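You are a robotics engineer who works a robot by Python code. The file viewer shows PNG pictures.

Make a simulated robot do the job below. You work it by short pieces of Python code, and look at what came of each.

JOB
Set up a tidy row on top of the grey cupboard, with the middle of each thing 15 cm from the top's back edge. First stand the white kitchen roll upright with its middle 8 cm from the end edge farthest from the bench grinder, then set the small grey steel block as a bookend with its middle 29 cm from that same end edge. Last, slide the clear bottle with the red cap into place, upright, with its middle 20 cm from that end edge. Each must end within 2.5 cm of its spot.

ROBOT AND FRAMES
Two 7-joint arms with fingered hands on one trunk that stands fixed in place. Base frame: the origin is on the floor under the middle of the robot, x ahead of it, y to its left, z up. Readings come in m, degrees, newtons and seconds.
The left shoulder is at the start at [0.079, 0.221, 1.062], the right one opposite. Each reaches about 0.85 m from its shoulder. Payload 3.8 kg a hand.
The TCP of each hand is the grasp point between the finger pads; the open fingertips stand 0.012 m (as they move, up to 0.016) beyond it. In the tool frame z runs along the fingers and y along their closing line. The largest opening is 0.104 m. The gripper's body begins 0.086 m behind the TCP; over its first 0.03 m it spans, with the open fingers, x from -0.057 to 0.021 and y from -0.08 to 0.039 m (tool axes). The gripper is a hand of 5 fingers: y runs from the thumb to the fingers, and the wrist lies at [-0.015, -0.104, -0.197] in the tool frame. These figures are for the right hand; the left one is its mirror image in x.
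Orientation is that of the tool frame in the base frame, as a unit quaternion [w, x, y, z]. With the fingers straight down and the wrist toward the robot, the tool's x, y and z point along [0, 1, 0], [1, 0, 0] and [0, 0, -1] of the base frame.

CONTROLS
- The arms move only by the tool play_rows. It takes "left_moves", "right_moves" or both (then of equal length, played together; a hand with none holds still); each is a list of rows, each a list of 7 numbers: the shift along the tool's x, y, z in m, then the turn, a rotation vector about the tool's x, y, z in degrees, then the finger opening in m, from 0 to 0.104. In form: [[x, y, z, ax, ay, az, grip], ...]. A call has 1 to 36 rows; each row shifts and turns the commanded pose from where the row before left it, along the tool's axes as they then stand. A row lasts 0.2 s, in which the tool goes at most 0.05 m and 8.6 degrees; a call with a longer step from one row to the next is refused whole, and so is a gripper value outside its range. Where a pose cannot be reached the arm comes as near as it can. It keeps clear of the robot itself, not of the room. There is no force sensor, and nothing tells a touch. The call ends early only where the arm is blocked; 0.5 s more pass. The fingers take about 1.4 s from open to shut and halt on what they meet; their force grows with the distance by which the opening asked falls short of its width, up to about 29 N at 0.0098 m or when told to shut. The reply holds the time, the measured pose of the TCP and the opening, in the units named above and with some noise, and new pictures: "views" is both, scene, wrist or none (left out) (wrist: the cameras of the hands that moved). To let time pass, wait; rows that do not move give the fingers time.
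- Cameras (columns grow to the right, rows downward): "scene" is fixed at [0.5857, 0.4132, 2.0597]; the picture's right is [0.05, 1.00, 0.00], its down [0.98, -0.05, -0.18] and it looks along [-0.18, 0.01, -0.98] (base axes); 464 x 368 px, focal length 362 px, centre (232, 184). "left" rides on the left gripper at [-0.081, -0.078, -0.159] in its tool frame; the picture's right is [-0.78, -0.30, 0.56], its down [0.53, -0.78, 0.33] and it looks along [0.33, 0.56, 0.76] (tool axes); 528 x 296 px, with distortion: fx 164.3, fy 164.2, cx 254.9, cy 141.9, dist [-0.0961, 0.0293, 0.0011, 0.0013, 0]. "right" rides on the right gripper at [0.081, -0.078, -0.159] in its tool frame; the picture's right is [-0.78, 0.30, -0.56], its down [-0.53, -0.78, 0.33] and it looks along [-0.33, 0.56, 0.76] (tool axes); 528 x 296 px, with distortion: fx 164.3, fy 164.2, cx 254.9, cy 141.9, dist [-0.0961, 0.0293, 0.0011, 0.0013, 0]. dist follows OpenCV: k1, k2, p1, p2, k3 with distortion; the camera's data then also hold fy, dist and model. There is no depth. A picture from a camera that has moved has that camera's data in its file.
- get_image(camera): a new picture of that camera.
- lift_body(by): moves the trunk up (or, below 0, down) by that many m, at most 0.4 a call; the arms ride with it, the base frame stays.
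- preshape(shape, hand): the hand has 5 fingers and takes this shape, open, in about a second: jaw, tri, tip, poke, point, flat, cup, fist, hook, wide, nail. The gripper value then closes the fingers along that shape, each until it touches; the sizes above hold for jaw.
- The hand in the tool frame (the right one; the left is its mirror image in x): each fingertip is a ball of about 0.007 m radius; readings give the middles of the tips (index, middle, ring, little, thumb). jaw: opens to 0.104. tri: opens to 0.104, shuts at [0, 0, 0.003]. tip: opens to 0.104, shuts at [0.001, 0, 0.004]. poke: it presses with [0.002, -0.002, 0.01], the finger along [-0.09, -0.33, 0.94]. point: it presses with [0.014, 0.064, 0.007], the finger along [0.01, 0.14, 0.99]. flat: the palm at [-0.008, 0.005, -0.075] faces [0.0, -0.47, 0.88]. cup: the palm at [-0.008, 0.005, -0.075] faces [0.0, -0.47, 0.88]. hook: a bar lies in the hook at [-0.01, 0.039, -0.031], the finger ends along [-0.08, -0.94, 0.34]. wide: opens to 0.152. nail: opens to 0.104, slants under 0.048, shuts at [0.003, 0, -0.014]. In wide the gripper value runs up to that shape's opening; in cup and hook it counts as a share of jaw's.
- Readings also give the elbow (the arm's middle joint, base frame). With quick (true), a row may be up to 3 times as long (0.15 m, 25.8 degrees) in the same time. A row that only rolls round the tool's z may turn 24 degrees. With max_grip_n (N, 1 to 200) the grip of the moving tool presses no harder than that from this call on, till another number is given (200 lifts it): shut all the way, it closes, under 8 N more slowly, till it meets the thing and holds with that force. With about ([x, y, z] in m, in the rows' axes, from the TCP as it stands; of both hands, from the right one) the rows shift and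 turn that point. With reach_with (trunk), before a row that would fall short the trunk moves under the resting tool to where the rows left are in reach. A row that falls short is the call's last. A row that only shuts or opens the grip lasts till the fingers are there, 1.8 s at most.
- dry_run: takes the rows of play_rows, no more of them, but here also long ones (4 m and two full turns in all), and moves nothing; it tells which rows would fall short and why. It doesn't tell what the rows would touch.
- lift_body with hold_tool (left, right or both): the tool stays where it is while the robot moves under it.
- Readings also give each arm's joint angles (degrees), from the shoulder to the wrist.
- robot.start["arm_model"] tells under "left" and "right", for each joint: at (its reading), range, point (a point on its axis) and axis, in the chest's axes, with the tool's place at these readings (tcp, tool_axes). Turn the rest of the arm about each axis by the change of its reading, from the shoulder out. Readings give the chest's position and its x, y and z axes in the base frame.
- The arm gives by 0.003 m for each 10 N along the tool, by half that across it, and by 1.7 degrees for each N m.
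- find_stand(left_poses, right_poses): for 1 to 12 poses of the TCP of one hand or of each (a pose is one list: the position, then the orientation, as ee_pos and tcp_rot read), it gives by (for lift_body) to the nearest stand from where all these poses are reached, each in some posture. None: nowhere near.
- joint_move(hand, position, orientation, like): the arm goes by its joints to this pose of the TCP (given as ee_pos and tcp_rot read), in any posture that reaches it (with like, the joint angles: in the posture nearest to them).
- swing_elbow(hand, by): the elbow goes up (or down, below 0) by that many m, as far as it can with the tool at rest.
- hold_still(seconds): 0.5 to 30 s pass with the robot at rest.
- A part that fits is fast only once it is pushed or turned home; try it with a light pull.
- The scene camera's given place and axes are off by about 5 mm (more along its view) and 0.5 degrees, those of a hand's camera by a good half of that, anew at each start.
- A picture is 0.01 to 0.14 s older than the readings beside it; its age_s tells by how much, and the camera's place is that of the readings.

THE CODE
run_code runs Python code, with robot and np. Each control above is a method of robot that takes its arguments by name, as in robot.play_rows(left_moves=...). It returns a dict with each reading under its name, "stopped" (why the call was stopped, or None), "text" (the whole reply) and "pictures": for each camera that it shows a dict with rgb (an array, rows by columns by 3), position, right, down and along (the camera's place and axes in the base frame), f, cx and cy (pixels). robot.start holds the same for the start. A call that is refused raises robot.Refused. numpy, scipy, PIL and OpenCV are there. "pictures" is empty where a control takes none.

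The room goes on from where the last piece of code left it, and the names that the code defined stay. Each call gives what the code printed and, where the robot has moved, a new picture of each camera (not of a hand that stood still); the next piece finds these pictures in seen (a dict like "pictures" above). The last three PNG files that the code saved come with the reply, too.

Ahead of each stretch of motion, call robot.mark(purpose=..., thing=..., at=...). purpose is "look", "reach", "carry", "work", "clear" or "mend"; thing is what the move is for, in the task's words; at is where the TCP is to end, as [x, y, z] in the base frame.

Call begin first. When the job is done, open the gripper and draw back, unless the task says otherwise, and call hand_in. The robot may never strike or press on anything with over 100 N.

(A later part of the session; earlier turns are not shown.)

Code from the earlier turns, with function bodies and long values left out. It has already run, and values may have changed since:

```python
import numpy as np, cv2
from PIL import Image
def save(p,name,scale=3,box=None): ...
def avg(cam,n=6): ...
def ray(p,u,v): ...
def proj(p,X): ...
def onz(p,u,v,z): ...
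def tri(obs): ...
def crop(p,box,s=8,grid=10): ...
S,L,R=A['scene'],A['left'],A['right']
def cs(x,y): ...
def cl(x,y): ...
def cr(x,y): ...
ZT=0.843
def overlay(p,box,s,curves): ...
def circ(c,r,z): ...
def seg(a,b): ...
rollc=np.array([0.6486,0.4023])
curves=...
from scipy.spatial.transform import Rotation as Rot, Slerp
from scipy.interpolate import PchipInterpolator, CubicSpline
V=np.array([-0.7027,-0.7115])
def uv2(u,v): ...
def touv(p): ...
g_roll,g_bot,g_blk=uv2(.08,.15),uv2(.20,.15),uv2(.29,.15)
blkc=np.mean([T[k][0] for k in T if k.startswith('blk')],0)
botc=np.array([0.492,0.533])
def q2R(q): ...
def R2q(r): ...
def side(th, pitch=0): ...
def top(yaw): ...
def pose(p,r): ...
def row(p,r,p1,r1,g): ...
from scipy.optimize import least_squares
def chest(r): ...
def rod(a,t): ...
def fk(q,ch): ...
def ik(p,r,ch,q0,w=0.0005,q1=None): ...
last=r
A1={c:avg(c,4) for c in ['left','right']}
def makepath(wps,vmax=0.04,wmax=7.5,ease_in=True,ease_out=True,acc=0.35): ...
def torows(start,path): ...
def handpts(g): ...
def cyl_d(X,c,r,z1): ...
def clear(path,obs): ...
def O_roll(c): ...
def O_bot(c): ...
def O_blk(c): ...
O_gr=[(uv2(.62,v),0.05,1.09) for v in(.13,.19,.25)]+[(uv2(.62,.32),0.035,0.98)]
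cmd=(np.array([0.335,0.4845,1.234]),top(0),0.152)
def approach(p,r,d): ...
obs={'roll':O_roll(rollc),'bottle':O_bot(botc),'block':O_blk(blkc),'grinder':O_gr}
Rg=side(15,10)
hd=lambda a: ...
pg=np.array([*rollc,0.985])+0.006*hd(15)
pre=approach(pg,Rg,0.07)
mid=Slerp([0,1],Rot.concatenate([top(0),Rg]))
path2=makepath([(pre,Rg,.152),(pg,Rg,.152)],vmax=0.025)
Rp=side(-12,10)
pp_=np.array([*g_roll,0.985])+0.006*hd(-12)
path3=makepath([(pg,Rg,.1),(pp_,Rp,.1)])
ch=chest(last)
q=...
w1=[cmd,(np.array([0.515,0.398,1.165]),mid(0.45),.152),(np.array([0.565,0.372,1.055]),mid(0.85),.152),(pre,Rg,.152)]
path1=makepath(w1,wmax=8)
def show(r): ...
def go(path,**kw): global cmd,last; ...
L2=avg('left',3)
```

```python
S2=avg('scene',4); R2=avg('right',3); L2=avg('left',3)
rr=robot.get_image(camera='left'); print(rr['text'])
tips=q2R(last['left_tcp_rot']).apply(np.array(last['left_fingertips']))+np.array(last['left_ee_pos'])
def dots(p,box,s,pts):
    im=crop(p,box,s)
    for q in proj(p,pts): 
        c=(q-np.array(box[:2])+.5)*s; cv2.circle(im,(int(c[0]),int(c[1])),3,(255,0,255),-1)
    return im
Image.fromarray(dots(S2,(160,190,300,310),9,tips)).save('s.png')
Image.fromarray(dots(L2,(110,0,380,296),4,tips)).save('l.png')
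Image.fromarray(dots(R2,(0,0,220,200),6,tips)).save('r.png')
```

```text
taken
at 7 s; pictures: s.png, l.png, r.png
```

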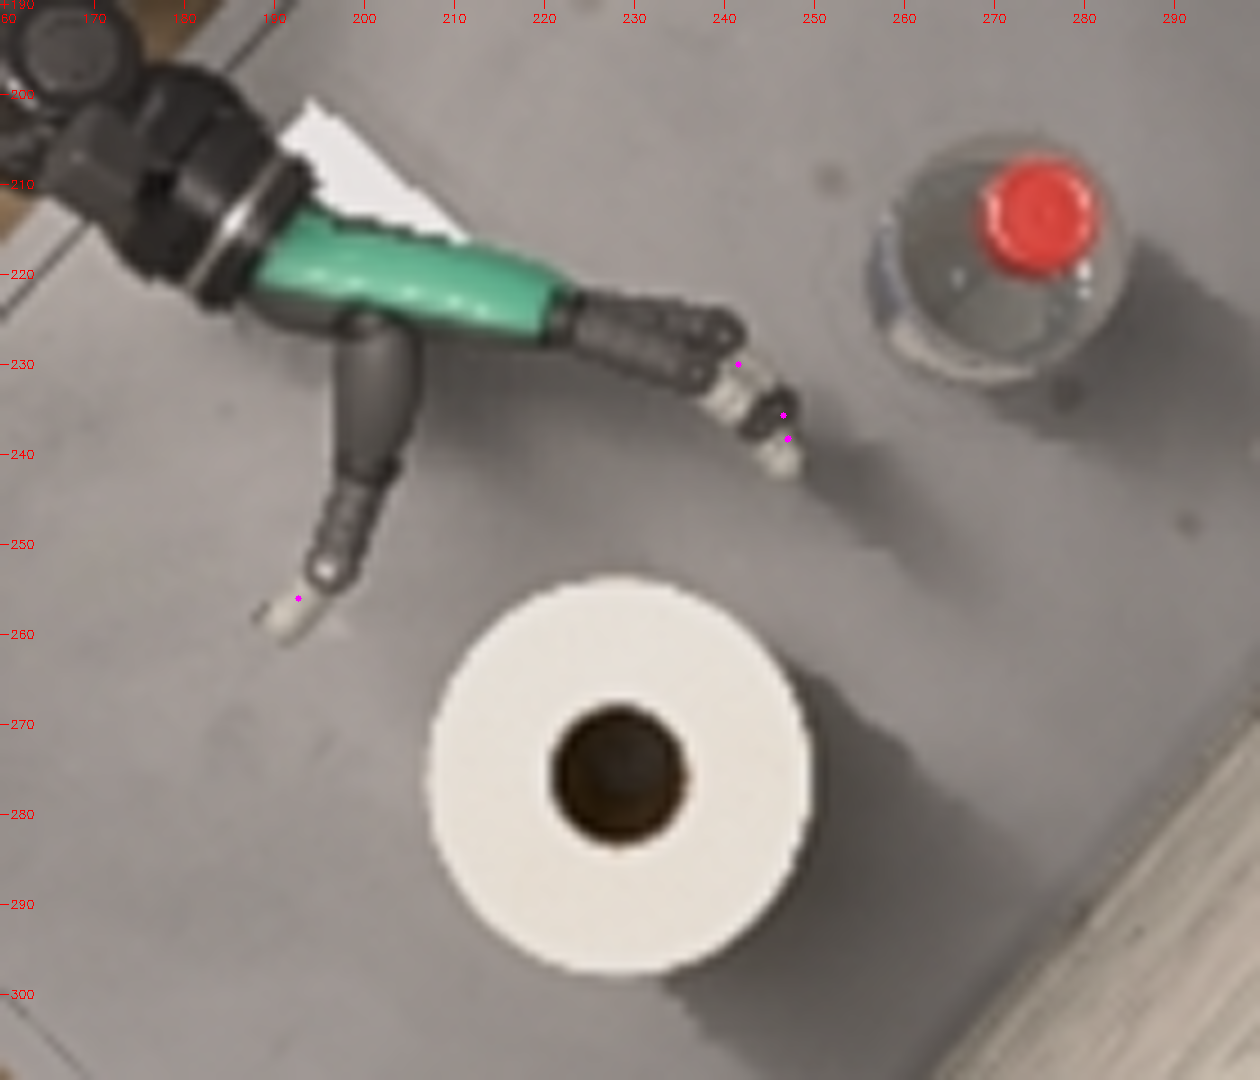

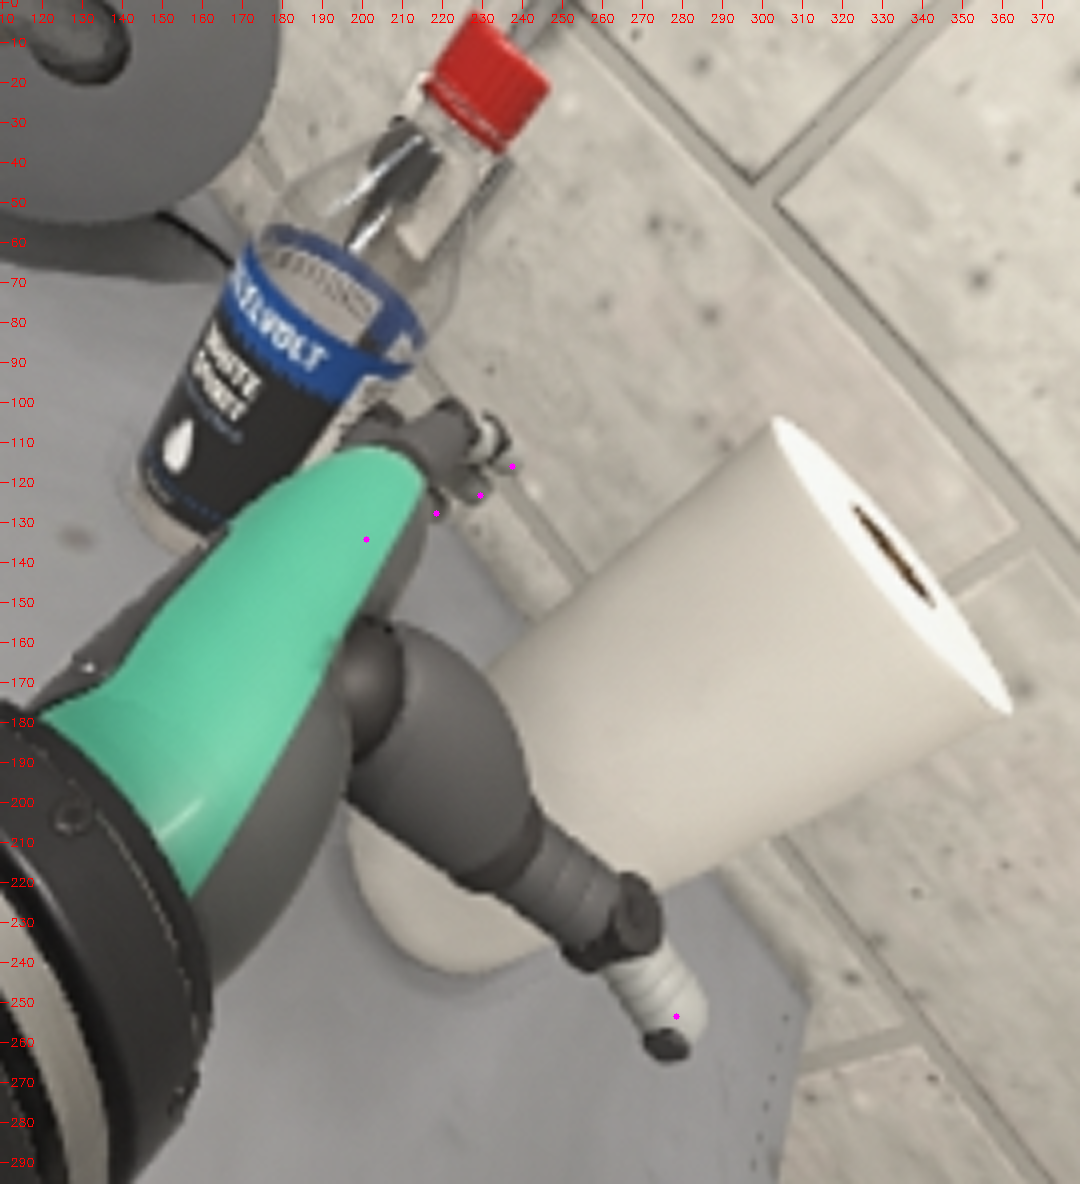

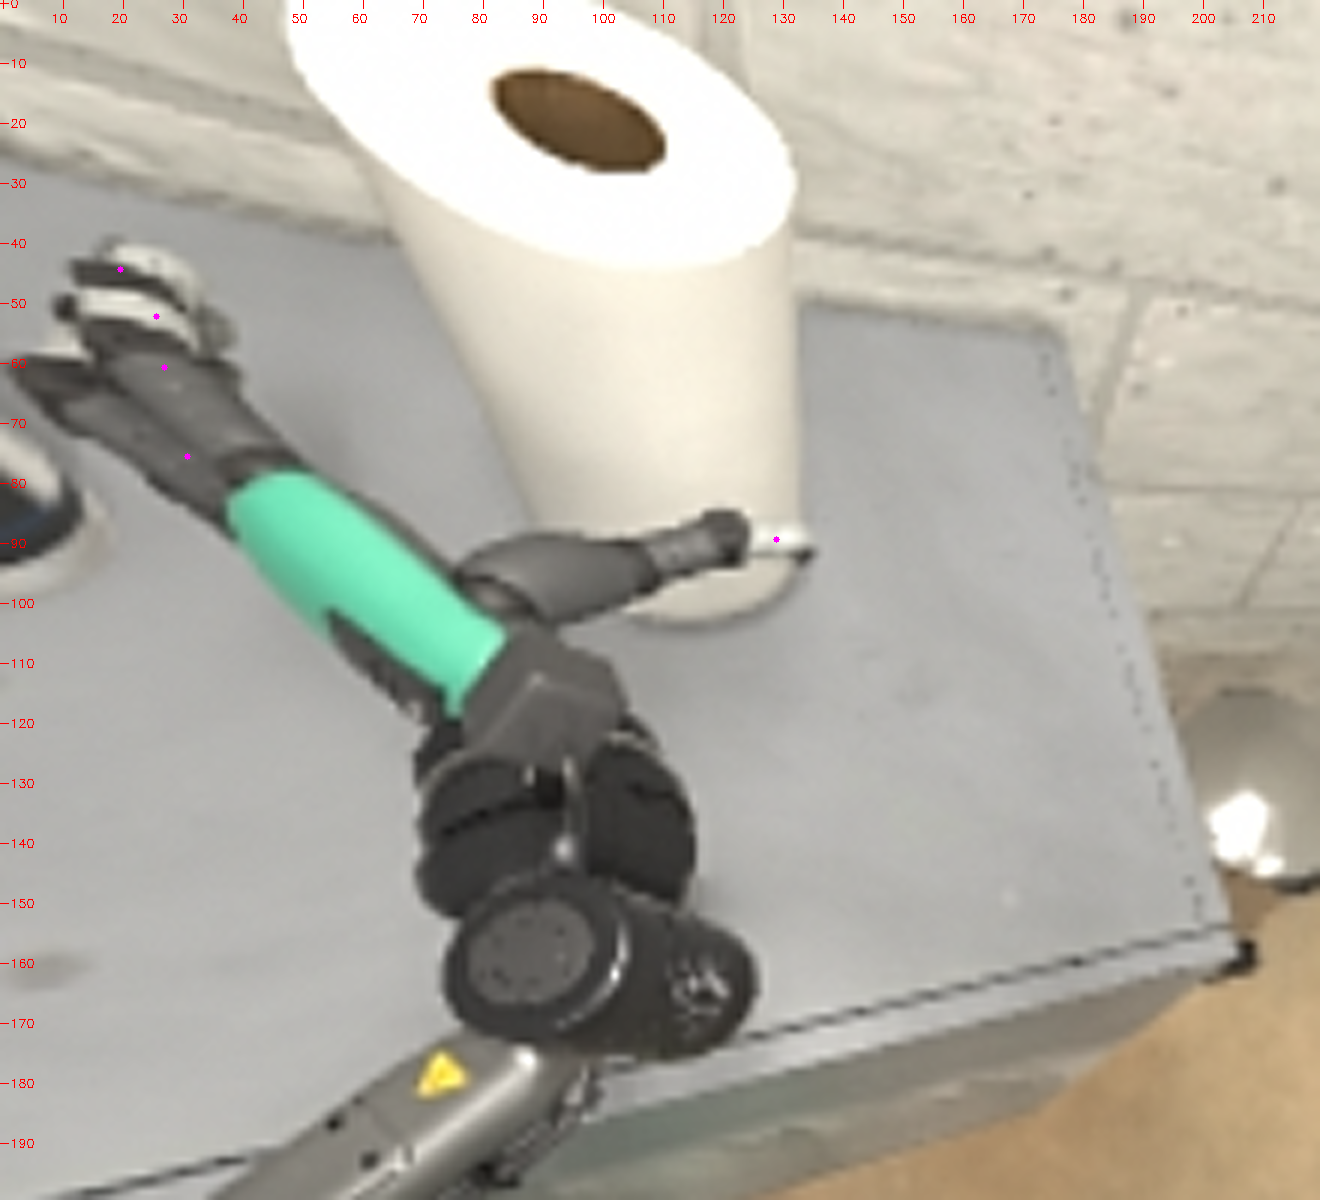

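```python
def c_(p,kind,ox,oy,s): return lambda x,y:(p,kind,ox+x/s-.5,oy+y/s-.5)
s0=c_(S,'s',110,180,6); l0=c_(L,'l',200,0,6); r0=c_(R,'r',0,0,6)
l1=c_(A1['left'],'l',220,40,6); r1=c_(A1['right'],'r',0,0,5)
s2=c_(S2,'s',160,190,9); l2=c_(L2,'l',110,0,4); r2=c_(R2,'r',0,0,6)
FE={
'front':([s0(37,510),l0(1306,87),r0(1321,888),l1(1127,80),r1(1028,797)],'T'),
'gap':([s0(60,530),l0(1248,98),r0(1312,853),l1(1079,79),r1(1022,771)],'T'),
'back':([s0(657,1103),r0(1108,180),r1(886,277),l2(808,1000),r2(1060,332)],'T'),
'white':([s0(262,424),l0(1081,323),r0(1049,811),l1(953,261),r1(842,747),r2(1010,897)],'T'),
'spot1':([s0(853,179),l0(558,926),l1(523,746),l2(76,537)],'T'),
'spot2':([s0(691,57),l0(823,966),l1(742,787),r1(38,805),r2(45,968)],'T'),
'roll':([s0(713,577),l0(296,211),l1(336,188),r1(482,100),l2(893,556),r2(579,120)],None),
'a':([s0(508,127),l0(1010,727),r0(338,912),l1(892,602),r1(401,830)],'B'),
'b':([s0(478,160),l0(1019,668),r0(461,890),l1(896,553),r1(468,820)],'B'),
'c':([s0(588,260),l0(797,653),r0(421,660),l1(724,537),r1(444,672)],'B'),
'd':([s0(620,227),l0(785,708),r0(302,667),l1(714,583),r1(378,680)],'B'),
'cap':([s2(1042,211),l1(190,583),l2(514,50)],None),
}
known=[(tips[4],[s2(287,619),l2(672,1016),r2(782,541)]),(tips[0],[s2(778,456),l2(507,463)]),(tips[1],[l2(474,491)])]
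def corr(p,x):
    M=np.stack([p['right'],p['down'],p['along']],1); q=dict(p)
    q['position']=p['position']+M@x[:3]; M2=M@Rot.from_rotvec(x[3:]).as_matrix()
    q['right'],q['down'],q['along']=M2.T; return q
def ba():
    names=list(FE)
    X0=np.array([tri([(p,u,v) for p,k,u,v in FE[n][0]])[0] for n in names])
    def un(x): return {'s':x[:6],'l':x[6:12],'r':x[12:18]},x[18],x[19],x[20:].reshape(-1,3)
    def f(x):
        c,zt,zb,X=un(x); e=[]
        for n,Xi in zip(names,X):
            for p,k,u,v in FE[n][0]: e+=list((proj(corr(p,c[k]),Xi)[0]-[u,v])/0.6)
            if FE[n][1]: e.append((Xi[2]-(zt if FE[n][1]=='T' else zb))/0.0005)
        for Xi,ob in known:
            for p,k,u,v in ob: e+=list((proj(corr(p,c[k]),Xi)[0]-[u,v])/1.0)
        e+=list(c['s']/[.004,.004,.007,.007,.007,.007])+list(c['l']/[.002,.002,.003,.004,.004,.004])+list(c['r']/[.002,.002,.003,.004,.004,.004])
        return np.array(e)
    s=least_squares(f,np.r_[np.zeros(18),.843,.868,X0.ravel()],loss='soft_l1',x_scale=0.003)
    c,zt,zb,X=un(s.x); cov=np.linalg.inv(s.jac.T@s.jac)
    print('rms',np.sqrt(np.mean(s.fun**2)),'zt',zt,'+-',np.sqrt(cov[18,18]),'zb',zb); print(c)
    for n,Xi in zip(names,X): print(n,Xi,[np.round(proj(corr(p,c[k]),Xi)[0]-[u,v],1).tolist() for p,k,u,v in FE[n][0]])
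    return c,zt,zb,dict(zip(names,X))
CC,zt,zb,XX=ba()
Sc=corr(S,CC['s'])
for n,(x,y) in dict(fr=(351,795),br=(655,1090),fl=(934,168),bl=(1231,402)).items(): print(n,onz(Sc,x/3-.5,y/3-.5,zt))
```

```text
rms 0.5440081075892673 zt 0.8482364440043576 +- 0.002130127638236341 zb 0.871559743944094
{'s': array([ 0.0013, -0.002 ,  0.0041,  0.0027,  0.0028,  0.0063]), 'l': array([ 0.0004,  0.0015,  0.0017, -0.0024,  0.0067, -0.0003]), 'r': array([-0.0002, -0.0002, -0.0031, -0.0015, -0.0046, -0.0021])}
front [0.5991 0.0374 0.8481] [[0.4, -0.5], [-0.0, -0.9], [-0.2, 0.2], [-0.3, -0.1], [0.3, -0.1]]
gap [0.6128 0.0494 0.8483] [[0.2, 0.2], [-0.4, -0.5], [-0.2, 0.2], [0.4, 0.6], [0.3, 0.2]]
back [0.9198 0.354  0.8482] [[-0.9, 0.2], [-0.4, -0.7], [-0.2, 0.2], [-0.1, -0.2], [0.4, 0.3]]
white [0.562  0.1588 0.8483] [[-0.0, 0.1], [-0.3, -0.1], [0.1, -0.1], [0.0, 0.2], [-0.1, 0.4], [0.0, 0.3]]
spot1 [0.4464 0.4909 0.8483] [[0.1, 0.0], [-0.0, 0.1], [0.2, 0.6], [0.1, 0.2]]
spot2 [0.3731 0.404  0.8482] [[0.0, 0.3], [-0.3, -0.2], [0.1, 0.1], [-0.1, 0.3], [0.1, 0.0]]
roll [0.6424 0.4041 1.0784] [[0.4, -0.3], [-0.4, -0.7], [0.0, 0.2], [-0.2, 0.0], [0.1, 0.7], [-0.2, 0.1]]
a [0.4093 0.3011 0.8716] [[-0.2, 0.0], [-0.3, 0.0], [0.2, -0.4], [0.1, 0.7], [0.0, 0.8]]
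b [0.4274 0.2846 0.8716] [[0.0, 0.3], [-0.2, 0.0], [0.0, -0.1], [0.8, 0.9], [0.1, -0.1]]
c [0.4841 0.342  0.8716] [[-0.1, -0.2], [0.2, 0.4], [0.4, -0.3], [0.1, 0.0], [-0.3, -0.1]]
d [0.4664 0.3587 0.8714] [[-0.6, -0.4], [0.1, -0.0], [0.0, -0.6], [0.1, -0.4], [-0.4, -0.0]]
cap [0.4871 0.5376 1.0939] [[0.1, -0.1], [0.3, 0.2], [0.2, 0.0]]
fr [0.6009 0.0389 0.8482]
br [0.9178 0.3531 0.8482]
fl [-0.1021  0.7435  0.8482]
bl [0.2131 1.0593 0.8482]
at 7 s; pictures: none, as the robot has not moved
```

```python
ZT=0.8485
C=np.array([0.919,0.354]); U=np.array([-0.7052,0.709]); V=np.array([-0.709,-0.7052])
g_roll,g_bot,g_blk=uv2(.08,.15),uv2(.20,.15),uv2(.29,.15)
rollc=XX['roll'][:2]; botc=XX['cap'][:2]; blkc=np.mean([XX[k] for k in 'abcd'],0)
print(g_roll,g_bot,g_blk,touv(rollc),touv(botc),touv(blkc))
offr=np.array([0,0.007,-0.003])
pg=np.array([*rollc,0.985])-Rg.apply(offr)
print(pg,Rg.inv().apply(pg-cmd[0]))
path2=makepath([cmd,(pg,Rg,.152)],vmax=0.022)
path2.append((pg,Rg,0.0))
robot.mark(purpose="reach",thing="white kitchen roll",at=[float(a) for a in pg])
go(path2,max_grip_n=12)
S3=avg('scene',3)
Image.fromarray(crop(S3,(160,190,300,310),7)).save('s.png')
```

```text
[0.7562 0.3049] [0.6716 0.39  ] [0.6081 0.4538] [0.2306 0.1607] [0.4347 0.1767] [0.31   0.3576]
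[0.6471 0.3981 0.9845] [ 0.002  -0.0036  0.0617]
stopped None t 11.3
left_ee_pos [0.6444, 0.3952, 0.9852]
left_tcp_rot [0.639, -0.099, 0.758, 0.086]
left_opening 0.1093
left_fingertips [[-0.0058, 0.0591, 0.0013], [0.0111, 0.057, 0.0042], [0.028, 0.0574, -0.0002], [0.0429, 0.0583, -0.0201], [-0.0008, -0.059, 0.0012]]
left_joint angles [25.5, 16.6, -12.6, 86.9, -54.8, -67.0, 155.4]
left_elbow [0.1611, 0.2984, 0.9547]
chest position [-0.0055, -0.0011, 1.208]
err [-0.0027 -0.0029  0.0007] [ 0.29 -0.22  0.07]
at 11 s; pictures: scene, left, s.png
```

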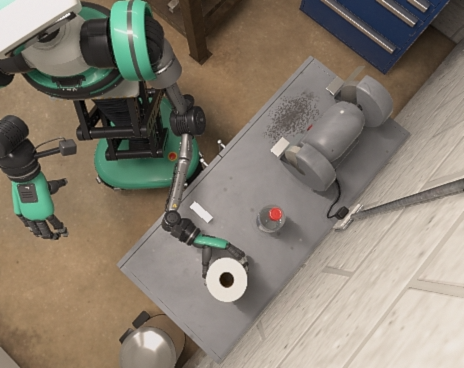

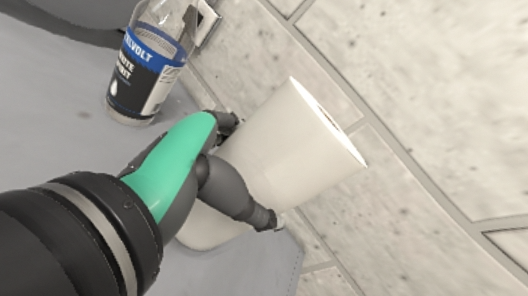

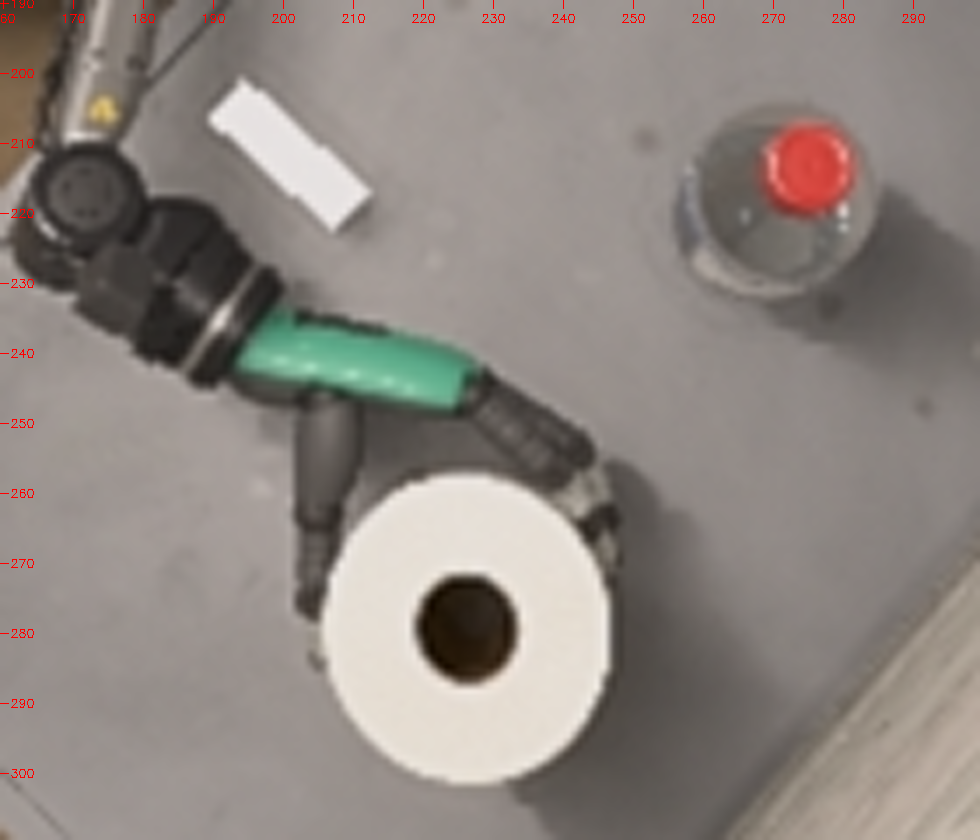

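```python
def cam(c,n=3): return corr(avg(c,n),CC[c[0]])
S3,L3,R3=cam('scene'),cam('left'),cam('right')
def hole(p,guess,w=18):
    u,v=proj(p,guess)[0]; u0,v0=max(int(u-w),0),max(int(v-w),0)
    im=p['rgb'][v0:int(v+w),u0:int(u+w)].astype(float).mean(2)
    m=(im<130).astype(np.uint8); n,lab,stt,cen=cv2.connectedComponentsWithStats(m)
    i=1+np.argmin(np.linalg.norm(cen[1:]-[u-u0,v-v0],axis=1))
    return (p,cen[i][0]+u0,cen[i][1]+v0)
gs=np.array([0.652,0.399,1.078])
ob=[hole(S3,gs,13),hole(R3,gs,25)]
topc,e=tri(ob); print(topc,e,onz(*ob[0],1.0784))
c3=topc[:2]
cv=[(circ(c3,0.0555,ZT),(255,0,0)),(circ(c3,0.0555,1.0784),(255,0,0)),(circ(rollc,0.0555,ZT),(0,0,255))]
Image.fromarray(overlay(L3,(140,50,400,280),5,cv)).save('l.png')
Image.fromarray(overlay(R3,(0,0,220,200),5,cv)).save('r.png')
```

```text
[0.6516 0.3974 1.0787] [0.0006, 0.0006] [0.6521 0.397  1.0784]
at 11 s; pictures: l.png, r.png
```

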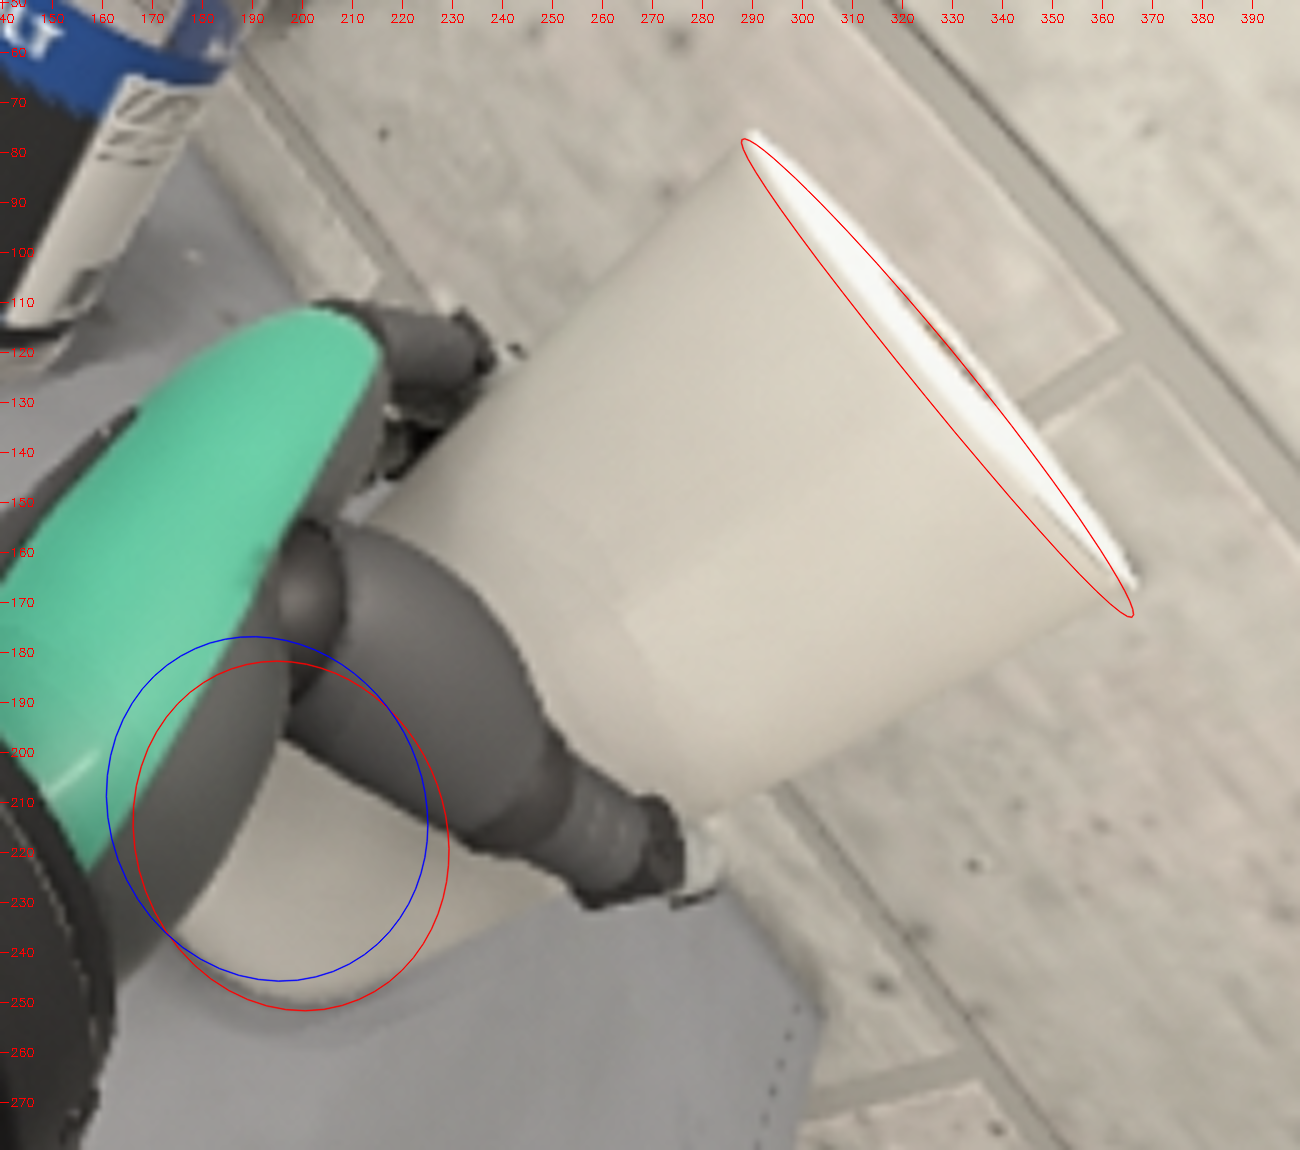

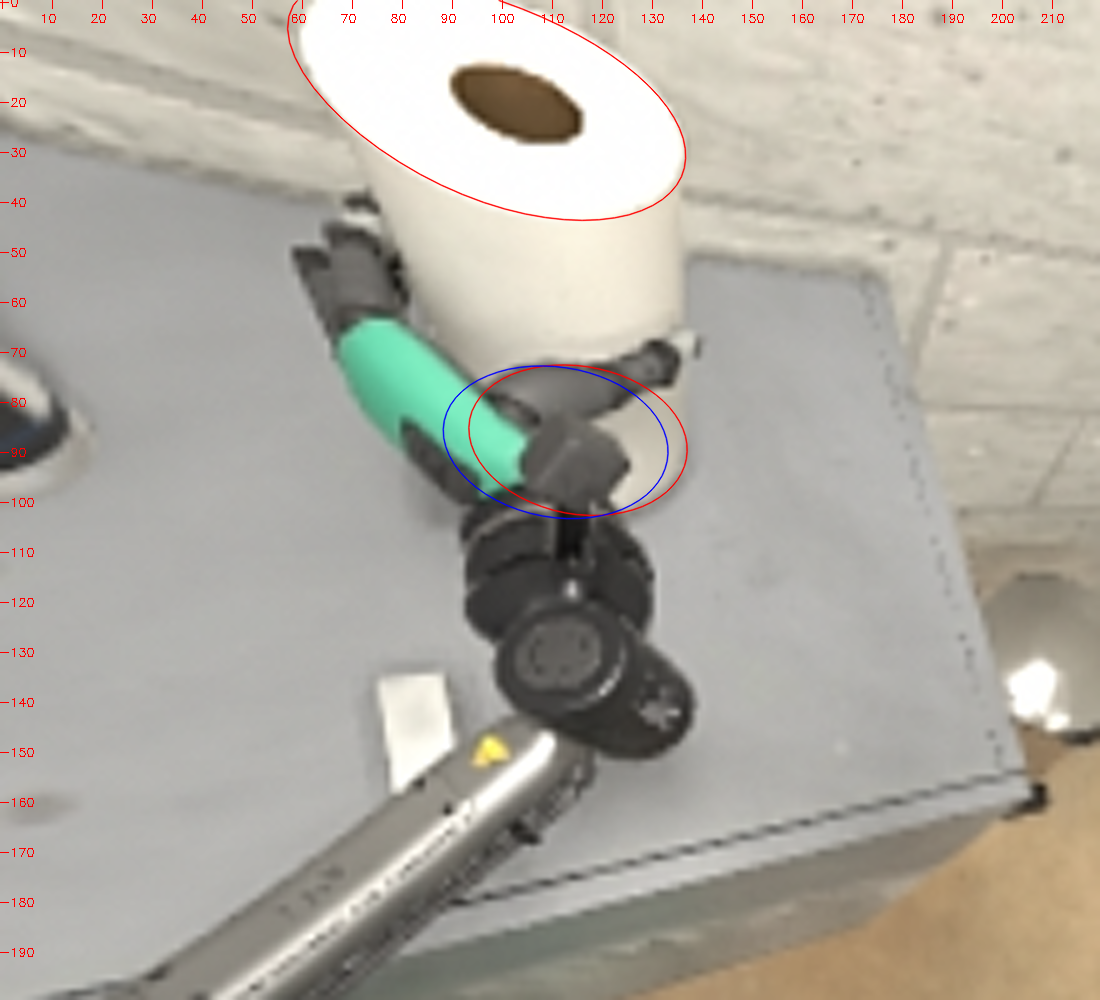

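```python
err=np.array(last['left_ee_pos'])-cmd[0]; err[2]=0
offr=Rg.inv().apply(np.array([0.652,0.3975,0.985])-(pg+err))
Rp=side(-10,10)
pp_=np.array([*g_roll,0.985])-Rp.apply(offr)-err*0.7
print(offr,pp_)
mr=Slerp([0,1],Rot.concatenate([Rg,Rp])); up=np.array([0,0,1.])
w=[(pg,Rg,0),(pg+0.04*(pp_-pg)+0.016*up,mr(0.03),0),((pg+pp_)/2+0.026*up,mr(.5),0),(pp_-0.04*(pp_-pg)+0.015*up,mr(.97),0),(pp_,Rp,0)]
path3=makepath(w,vmax=0.022,acc=0.3)
print(len(path3)); 
robot.mark(purpose="carry",thing="white kitchen roll",at=[float(a) for a in pp_])
go(path3)
S4,L4,R4=cam('scene'),cam('left'),cam('right')
gs=np.array([*g_roll,1.078]); ob=[hole(S4,gs,13),hole(R4,gs,20)]
topc,e=tri(ob); print(topc,e,touv(topc))
cv=[(circ(topc[:2],0.0555,ZT),(255,0,0)),(circ(topc[:2],0.0555,1.0784),(255,0,0)),(seg([*C,ZT],[*uv2(0,.45),ZT]),(0,255,0)),(seg([*C,ZT],[*uv2(.5,0),ZT]),(0,255,0))]
Image.fromarray(overlay(L4,(140,50,400,280),4,cv)).save('l.png')
Image.fromarray(overlay(R4,(0,0,220,200),5,cv)).save('r.png')
```

```text
[-0.0019  0.0003  0.0077] [0.7503 0.3081 0.9845]
11
stopped None t 14.0
left_ee_pos [0.7481, 0.3078, 0.9899]
left_tcp_rot [0.643, 0.07, 0.761, -0.054]
left_opening 0.0948
left_fingertips [[-0.0051, 0.0565, 0.0036], [0.01, 0.0516, 0.0037], [0.0283, 0.0511, 0.001], [0.043, 0.0578, -0.0208], [-0.0025, -0.0551, 0.0034]]
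left_joint angles [37.7, 15.6, -18.0, 70.7, -45.2, -41.7, 151.3]
left_elbow [0.2138, 0.2918, 0.9815]
chest position [-0.0067, -0.0002, 1.2089]
err [-0.0022 -0.0003  0.0054] [ 0.38 -0.42 -0.13]
[0.7667 0.3033 1.0832] [0.0009, 0.0009] [0.0714 0.1437]
at 14 s; pictures: scene, left, l.png, r.png
```

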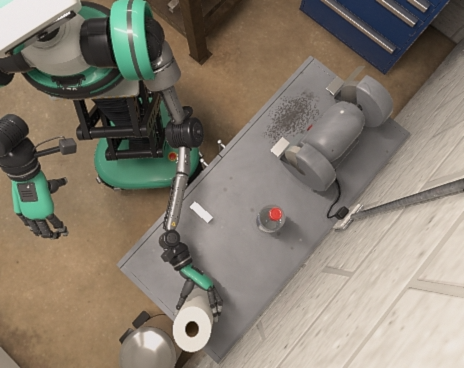

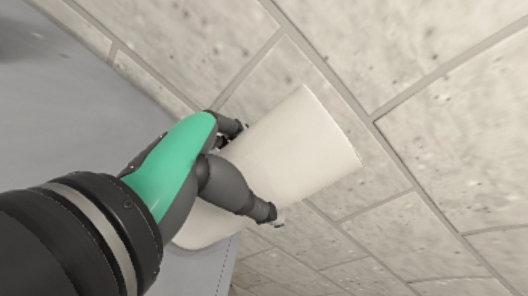

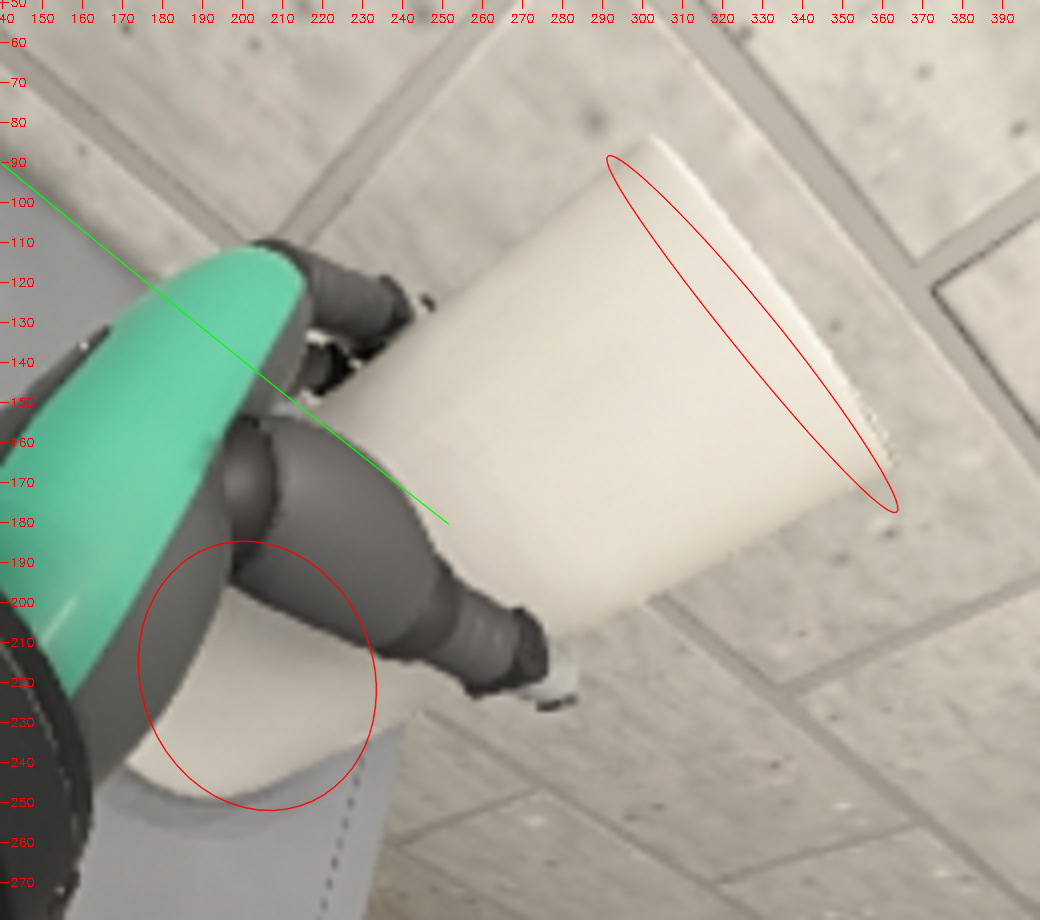

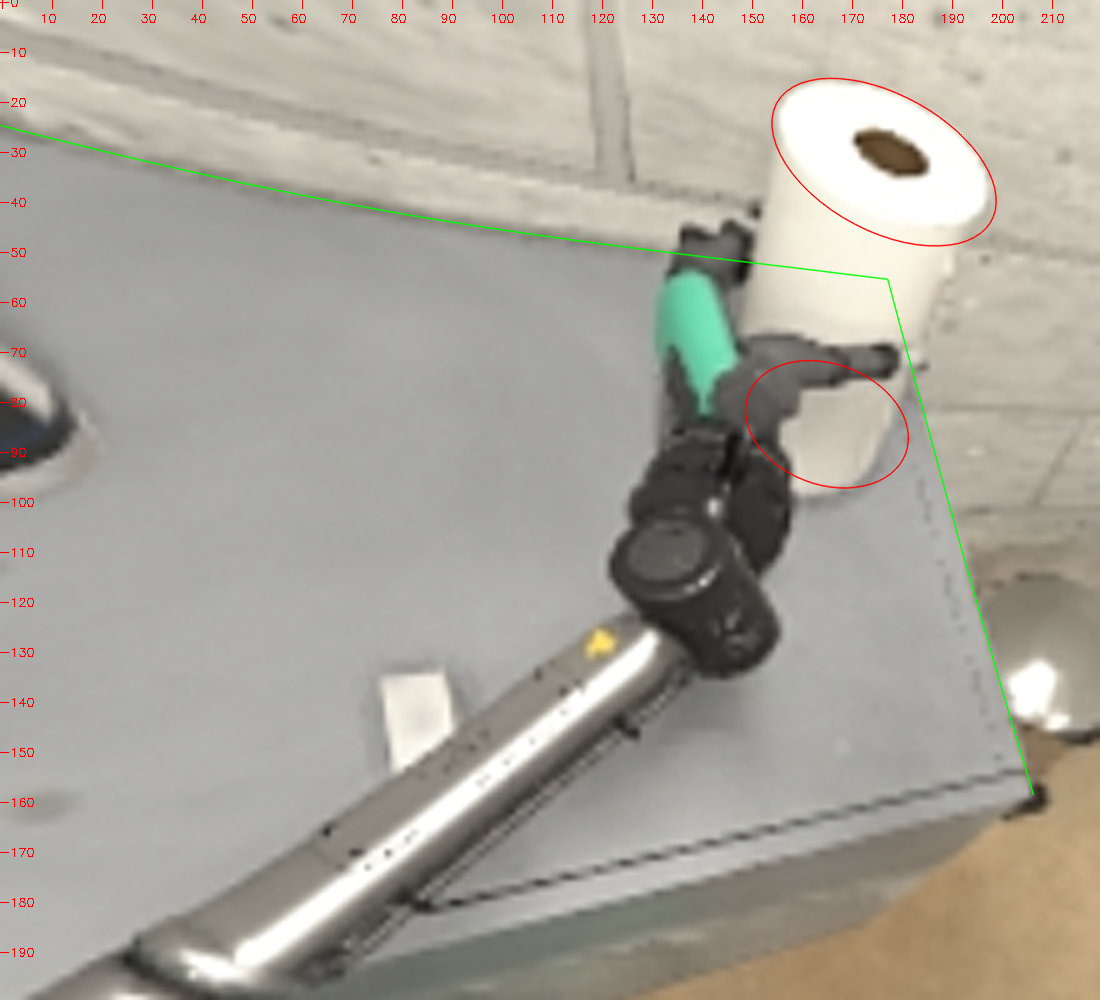

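```python
l4=c_(L4,'l',140,50,4); r4=c_(R4,'r',0,0,5)
def rim(c,a,r=0.0555,n=120):
    a=a/np.linalg.norm(a); e1=np.cross(a,[0,1,0]);e1/=np.linalg.norm(e1);e2=np.cross(a,e1)
    t=np.linspace(0,2*np.pi,n); return c+r*(np.outer(np.cos(t),e1)+np.outer(np.sin(t),e2))
botpts=[l4(130,768),l4(165,790),l4(205,798),l4(245,793),r4(810,496),r4(840,491)]
sidepts=[l4(330,760),l4(400,728),l4(620,610),l4(800,515),l4(500,258),l4(600,180),r4(890,425),r4(868,465),r4(935,300),r4(760,260),r4(770,190)]
def f(x):
    t=x[:3]; a=np.array([x[3],x[4],1]);a/=np.linalg.norm(a); b=t-0.23*a; e=list((t-topc)/0.002)
    for p,k,u,v in botpts: e.append(np.linalg.norm(proj(p,rim(b,a,n=720))-[u,v],axis=1).min()/0.7)
    for p,k,u,v in sidepts:
        o,d=ray(p,u,v); n=np.cross(d,a); n/=np.linalg.norm(n); e.append((abs((t-o)@n)-0.0555)/0.0015)
    return e
s=least_squares(f,np.r_[topc,0.08,-0.05],diff_step=1e-3); t=s.x[:3];a=np.array([*s.x[3:],1]);a/=np.linalg.norm(a);b=t-.23*a
print(t,b,touv(b),'tilt',np.degrees(np.arccos(a[2])),'lowest',rim(b,a)[:,2].min(),np.round(s.fun,1))
cv=[(rim(t,a),(255,0,0)),(rim(b,a),(255,0,0))]
Image.fromarray(overlay(L4,(140,50,400,280),4,cv)).save('l.png')
Image.fromarray(overlay(S4,(150,260,250,368),8,cv)).save('s.png')
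```

```text
[0.7749 0.3056 1.0795] [0.7419 0.3154 0.8521] [0.0975 0.1528] tilt 8.60140630309747 lowest 0.8438298917548214 [ 4.1  1.2 -1.8  0.6  0.4  0.3  0.1  0.8  0.2  0.3 -0.1 -3.2 -4.2 -1.9
 -1.3 -0.1 -1.4 -5.2 -6.4 -3.9]
at 14 s; pictures: l.png, s.png
```

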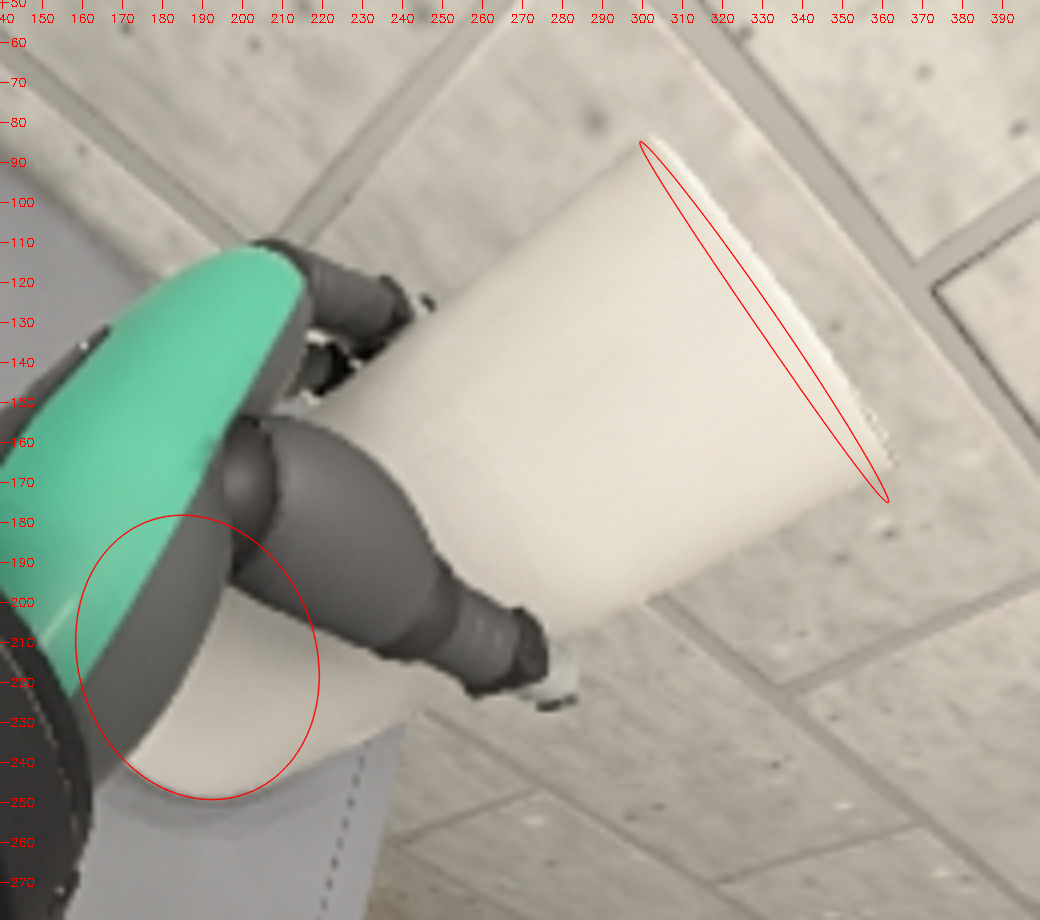

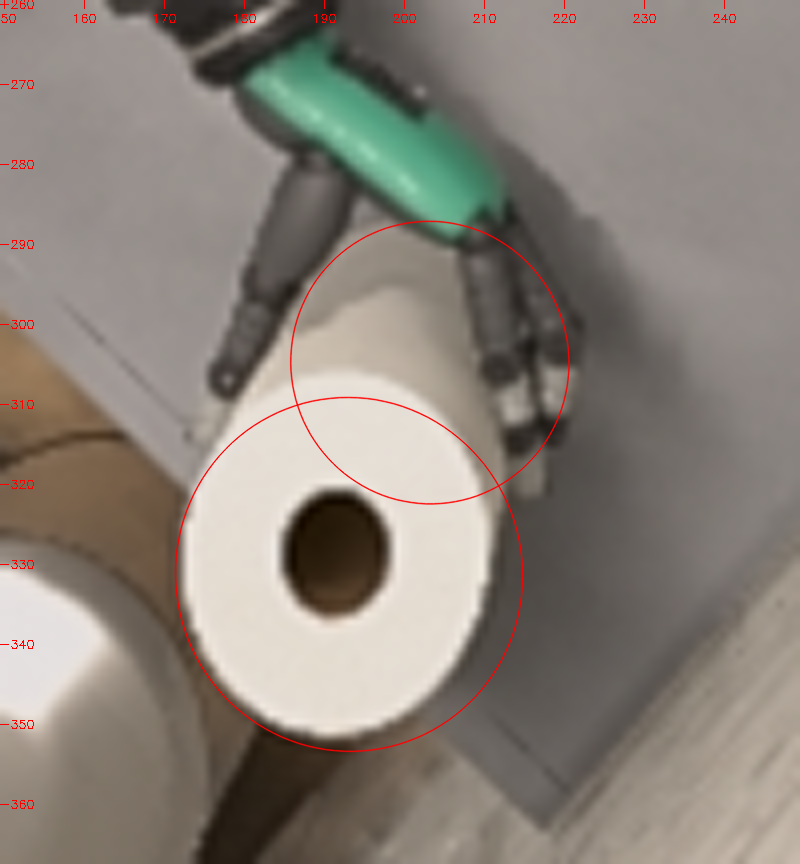

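```python
tdir=np.array([0.0227,-0.0107,0]);tdir/=np.linalg.norm(tdir)
axr=np.cross(tdir,up)   # turning about this takes the lean back toward vertical
dR=lambda a:Rot.from_rotvec(np.radians(a)*axr)
print(dR(6).apply(np.array([0.0227,-0.0107,0.2287])))
pq=pp_+np.array([-0.001,-0.002,0])
Rq=dR(6)*Rp
path=[(pp_+0.006*up,dR(1)*Rp,0),((pp_+pq)/2+0.010*up,dR(3.5)*Rp,0),(pq+0.008*up,dR(5.5)*Rp,0),(pq+0.003*up,Rq,0),(pq-0.0005*up,Rq,0)]
robot.mark(purpose="carry",thing="white kitchen roll",at=[float(a) for a in pq])
go(path,max_grip_n=9)
S4,L4,R4=cam('scene'),cam('left'),cam('right')
gs=np.array([*g_roll,1.078]); ob=[hole(S4,gs,13),hole(R4,gs,20)]
topc,e=tri(ob); print(topc,e,touv(topc))
cv=[(circ(topc[:2],0.0555,ZT),(255,0,0)),(circ(topc[:2],0.0555,1.0784),(255,0,0)),(seg([*C,ZT],[*uv2(0,.45),ZT]),(0,255,0)),(seg([*C,ZT],[*uv2(.5,0),ZT]),(0,255,0))]
Image.fromarray(overlay(L4,(140,50,400,280),4,cv)).save('l.png')
Image.fromarray(overlay(R4,(100,0,220,130),7,cv)).save('r.png')
Image.fromarray(overlay(S4,(150,260,250,368),8,cv)).save('s.png')
```

```text
[ 0.001  -0.0004  0.2301]
stopped None t 15.6
left_ee_pos [0.7466, 0.3054, 0.9862]
left_tcp_rot [0.678, 0.057, 0.729, -0.07]
left_opening 0.094
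left_fingertips [[-0.0051, 0.0565, 0.0036], [0.0115, 0.0511, 0.0053], [0.0283, 0.0511, 0.001], [0.0436, 0.0593, -0.0209], [0.0003, -0.0562, 0.0029]]
left_joint angles [36.0, 12.7, -14.6, 69.1, -55.0, -37.2, 161.0]
left_elbow [0.2076, 0.2743, 0.9749]
chest position [-0.0057, 0.001, 1.2084]
err [-0.0027 -0.0007  0.0022] [ 0.12 -0.21 -0.18]
[0.7581 0.3033 1.0785] [0.0011, 0.0011] [0.0775 0.1498]
at 16 s; pictures: scene, left, l.png, r.png, s.png
```

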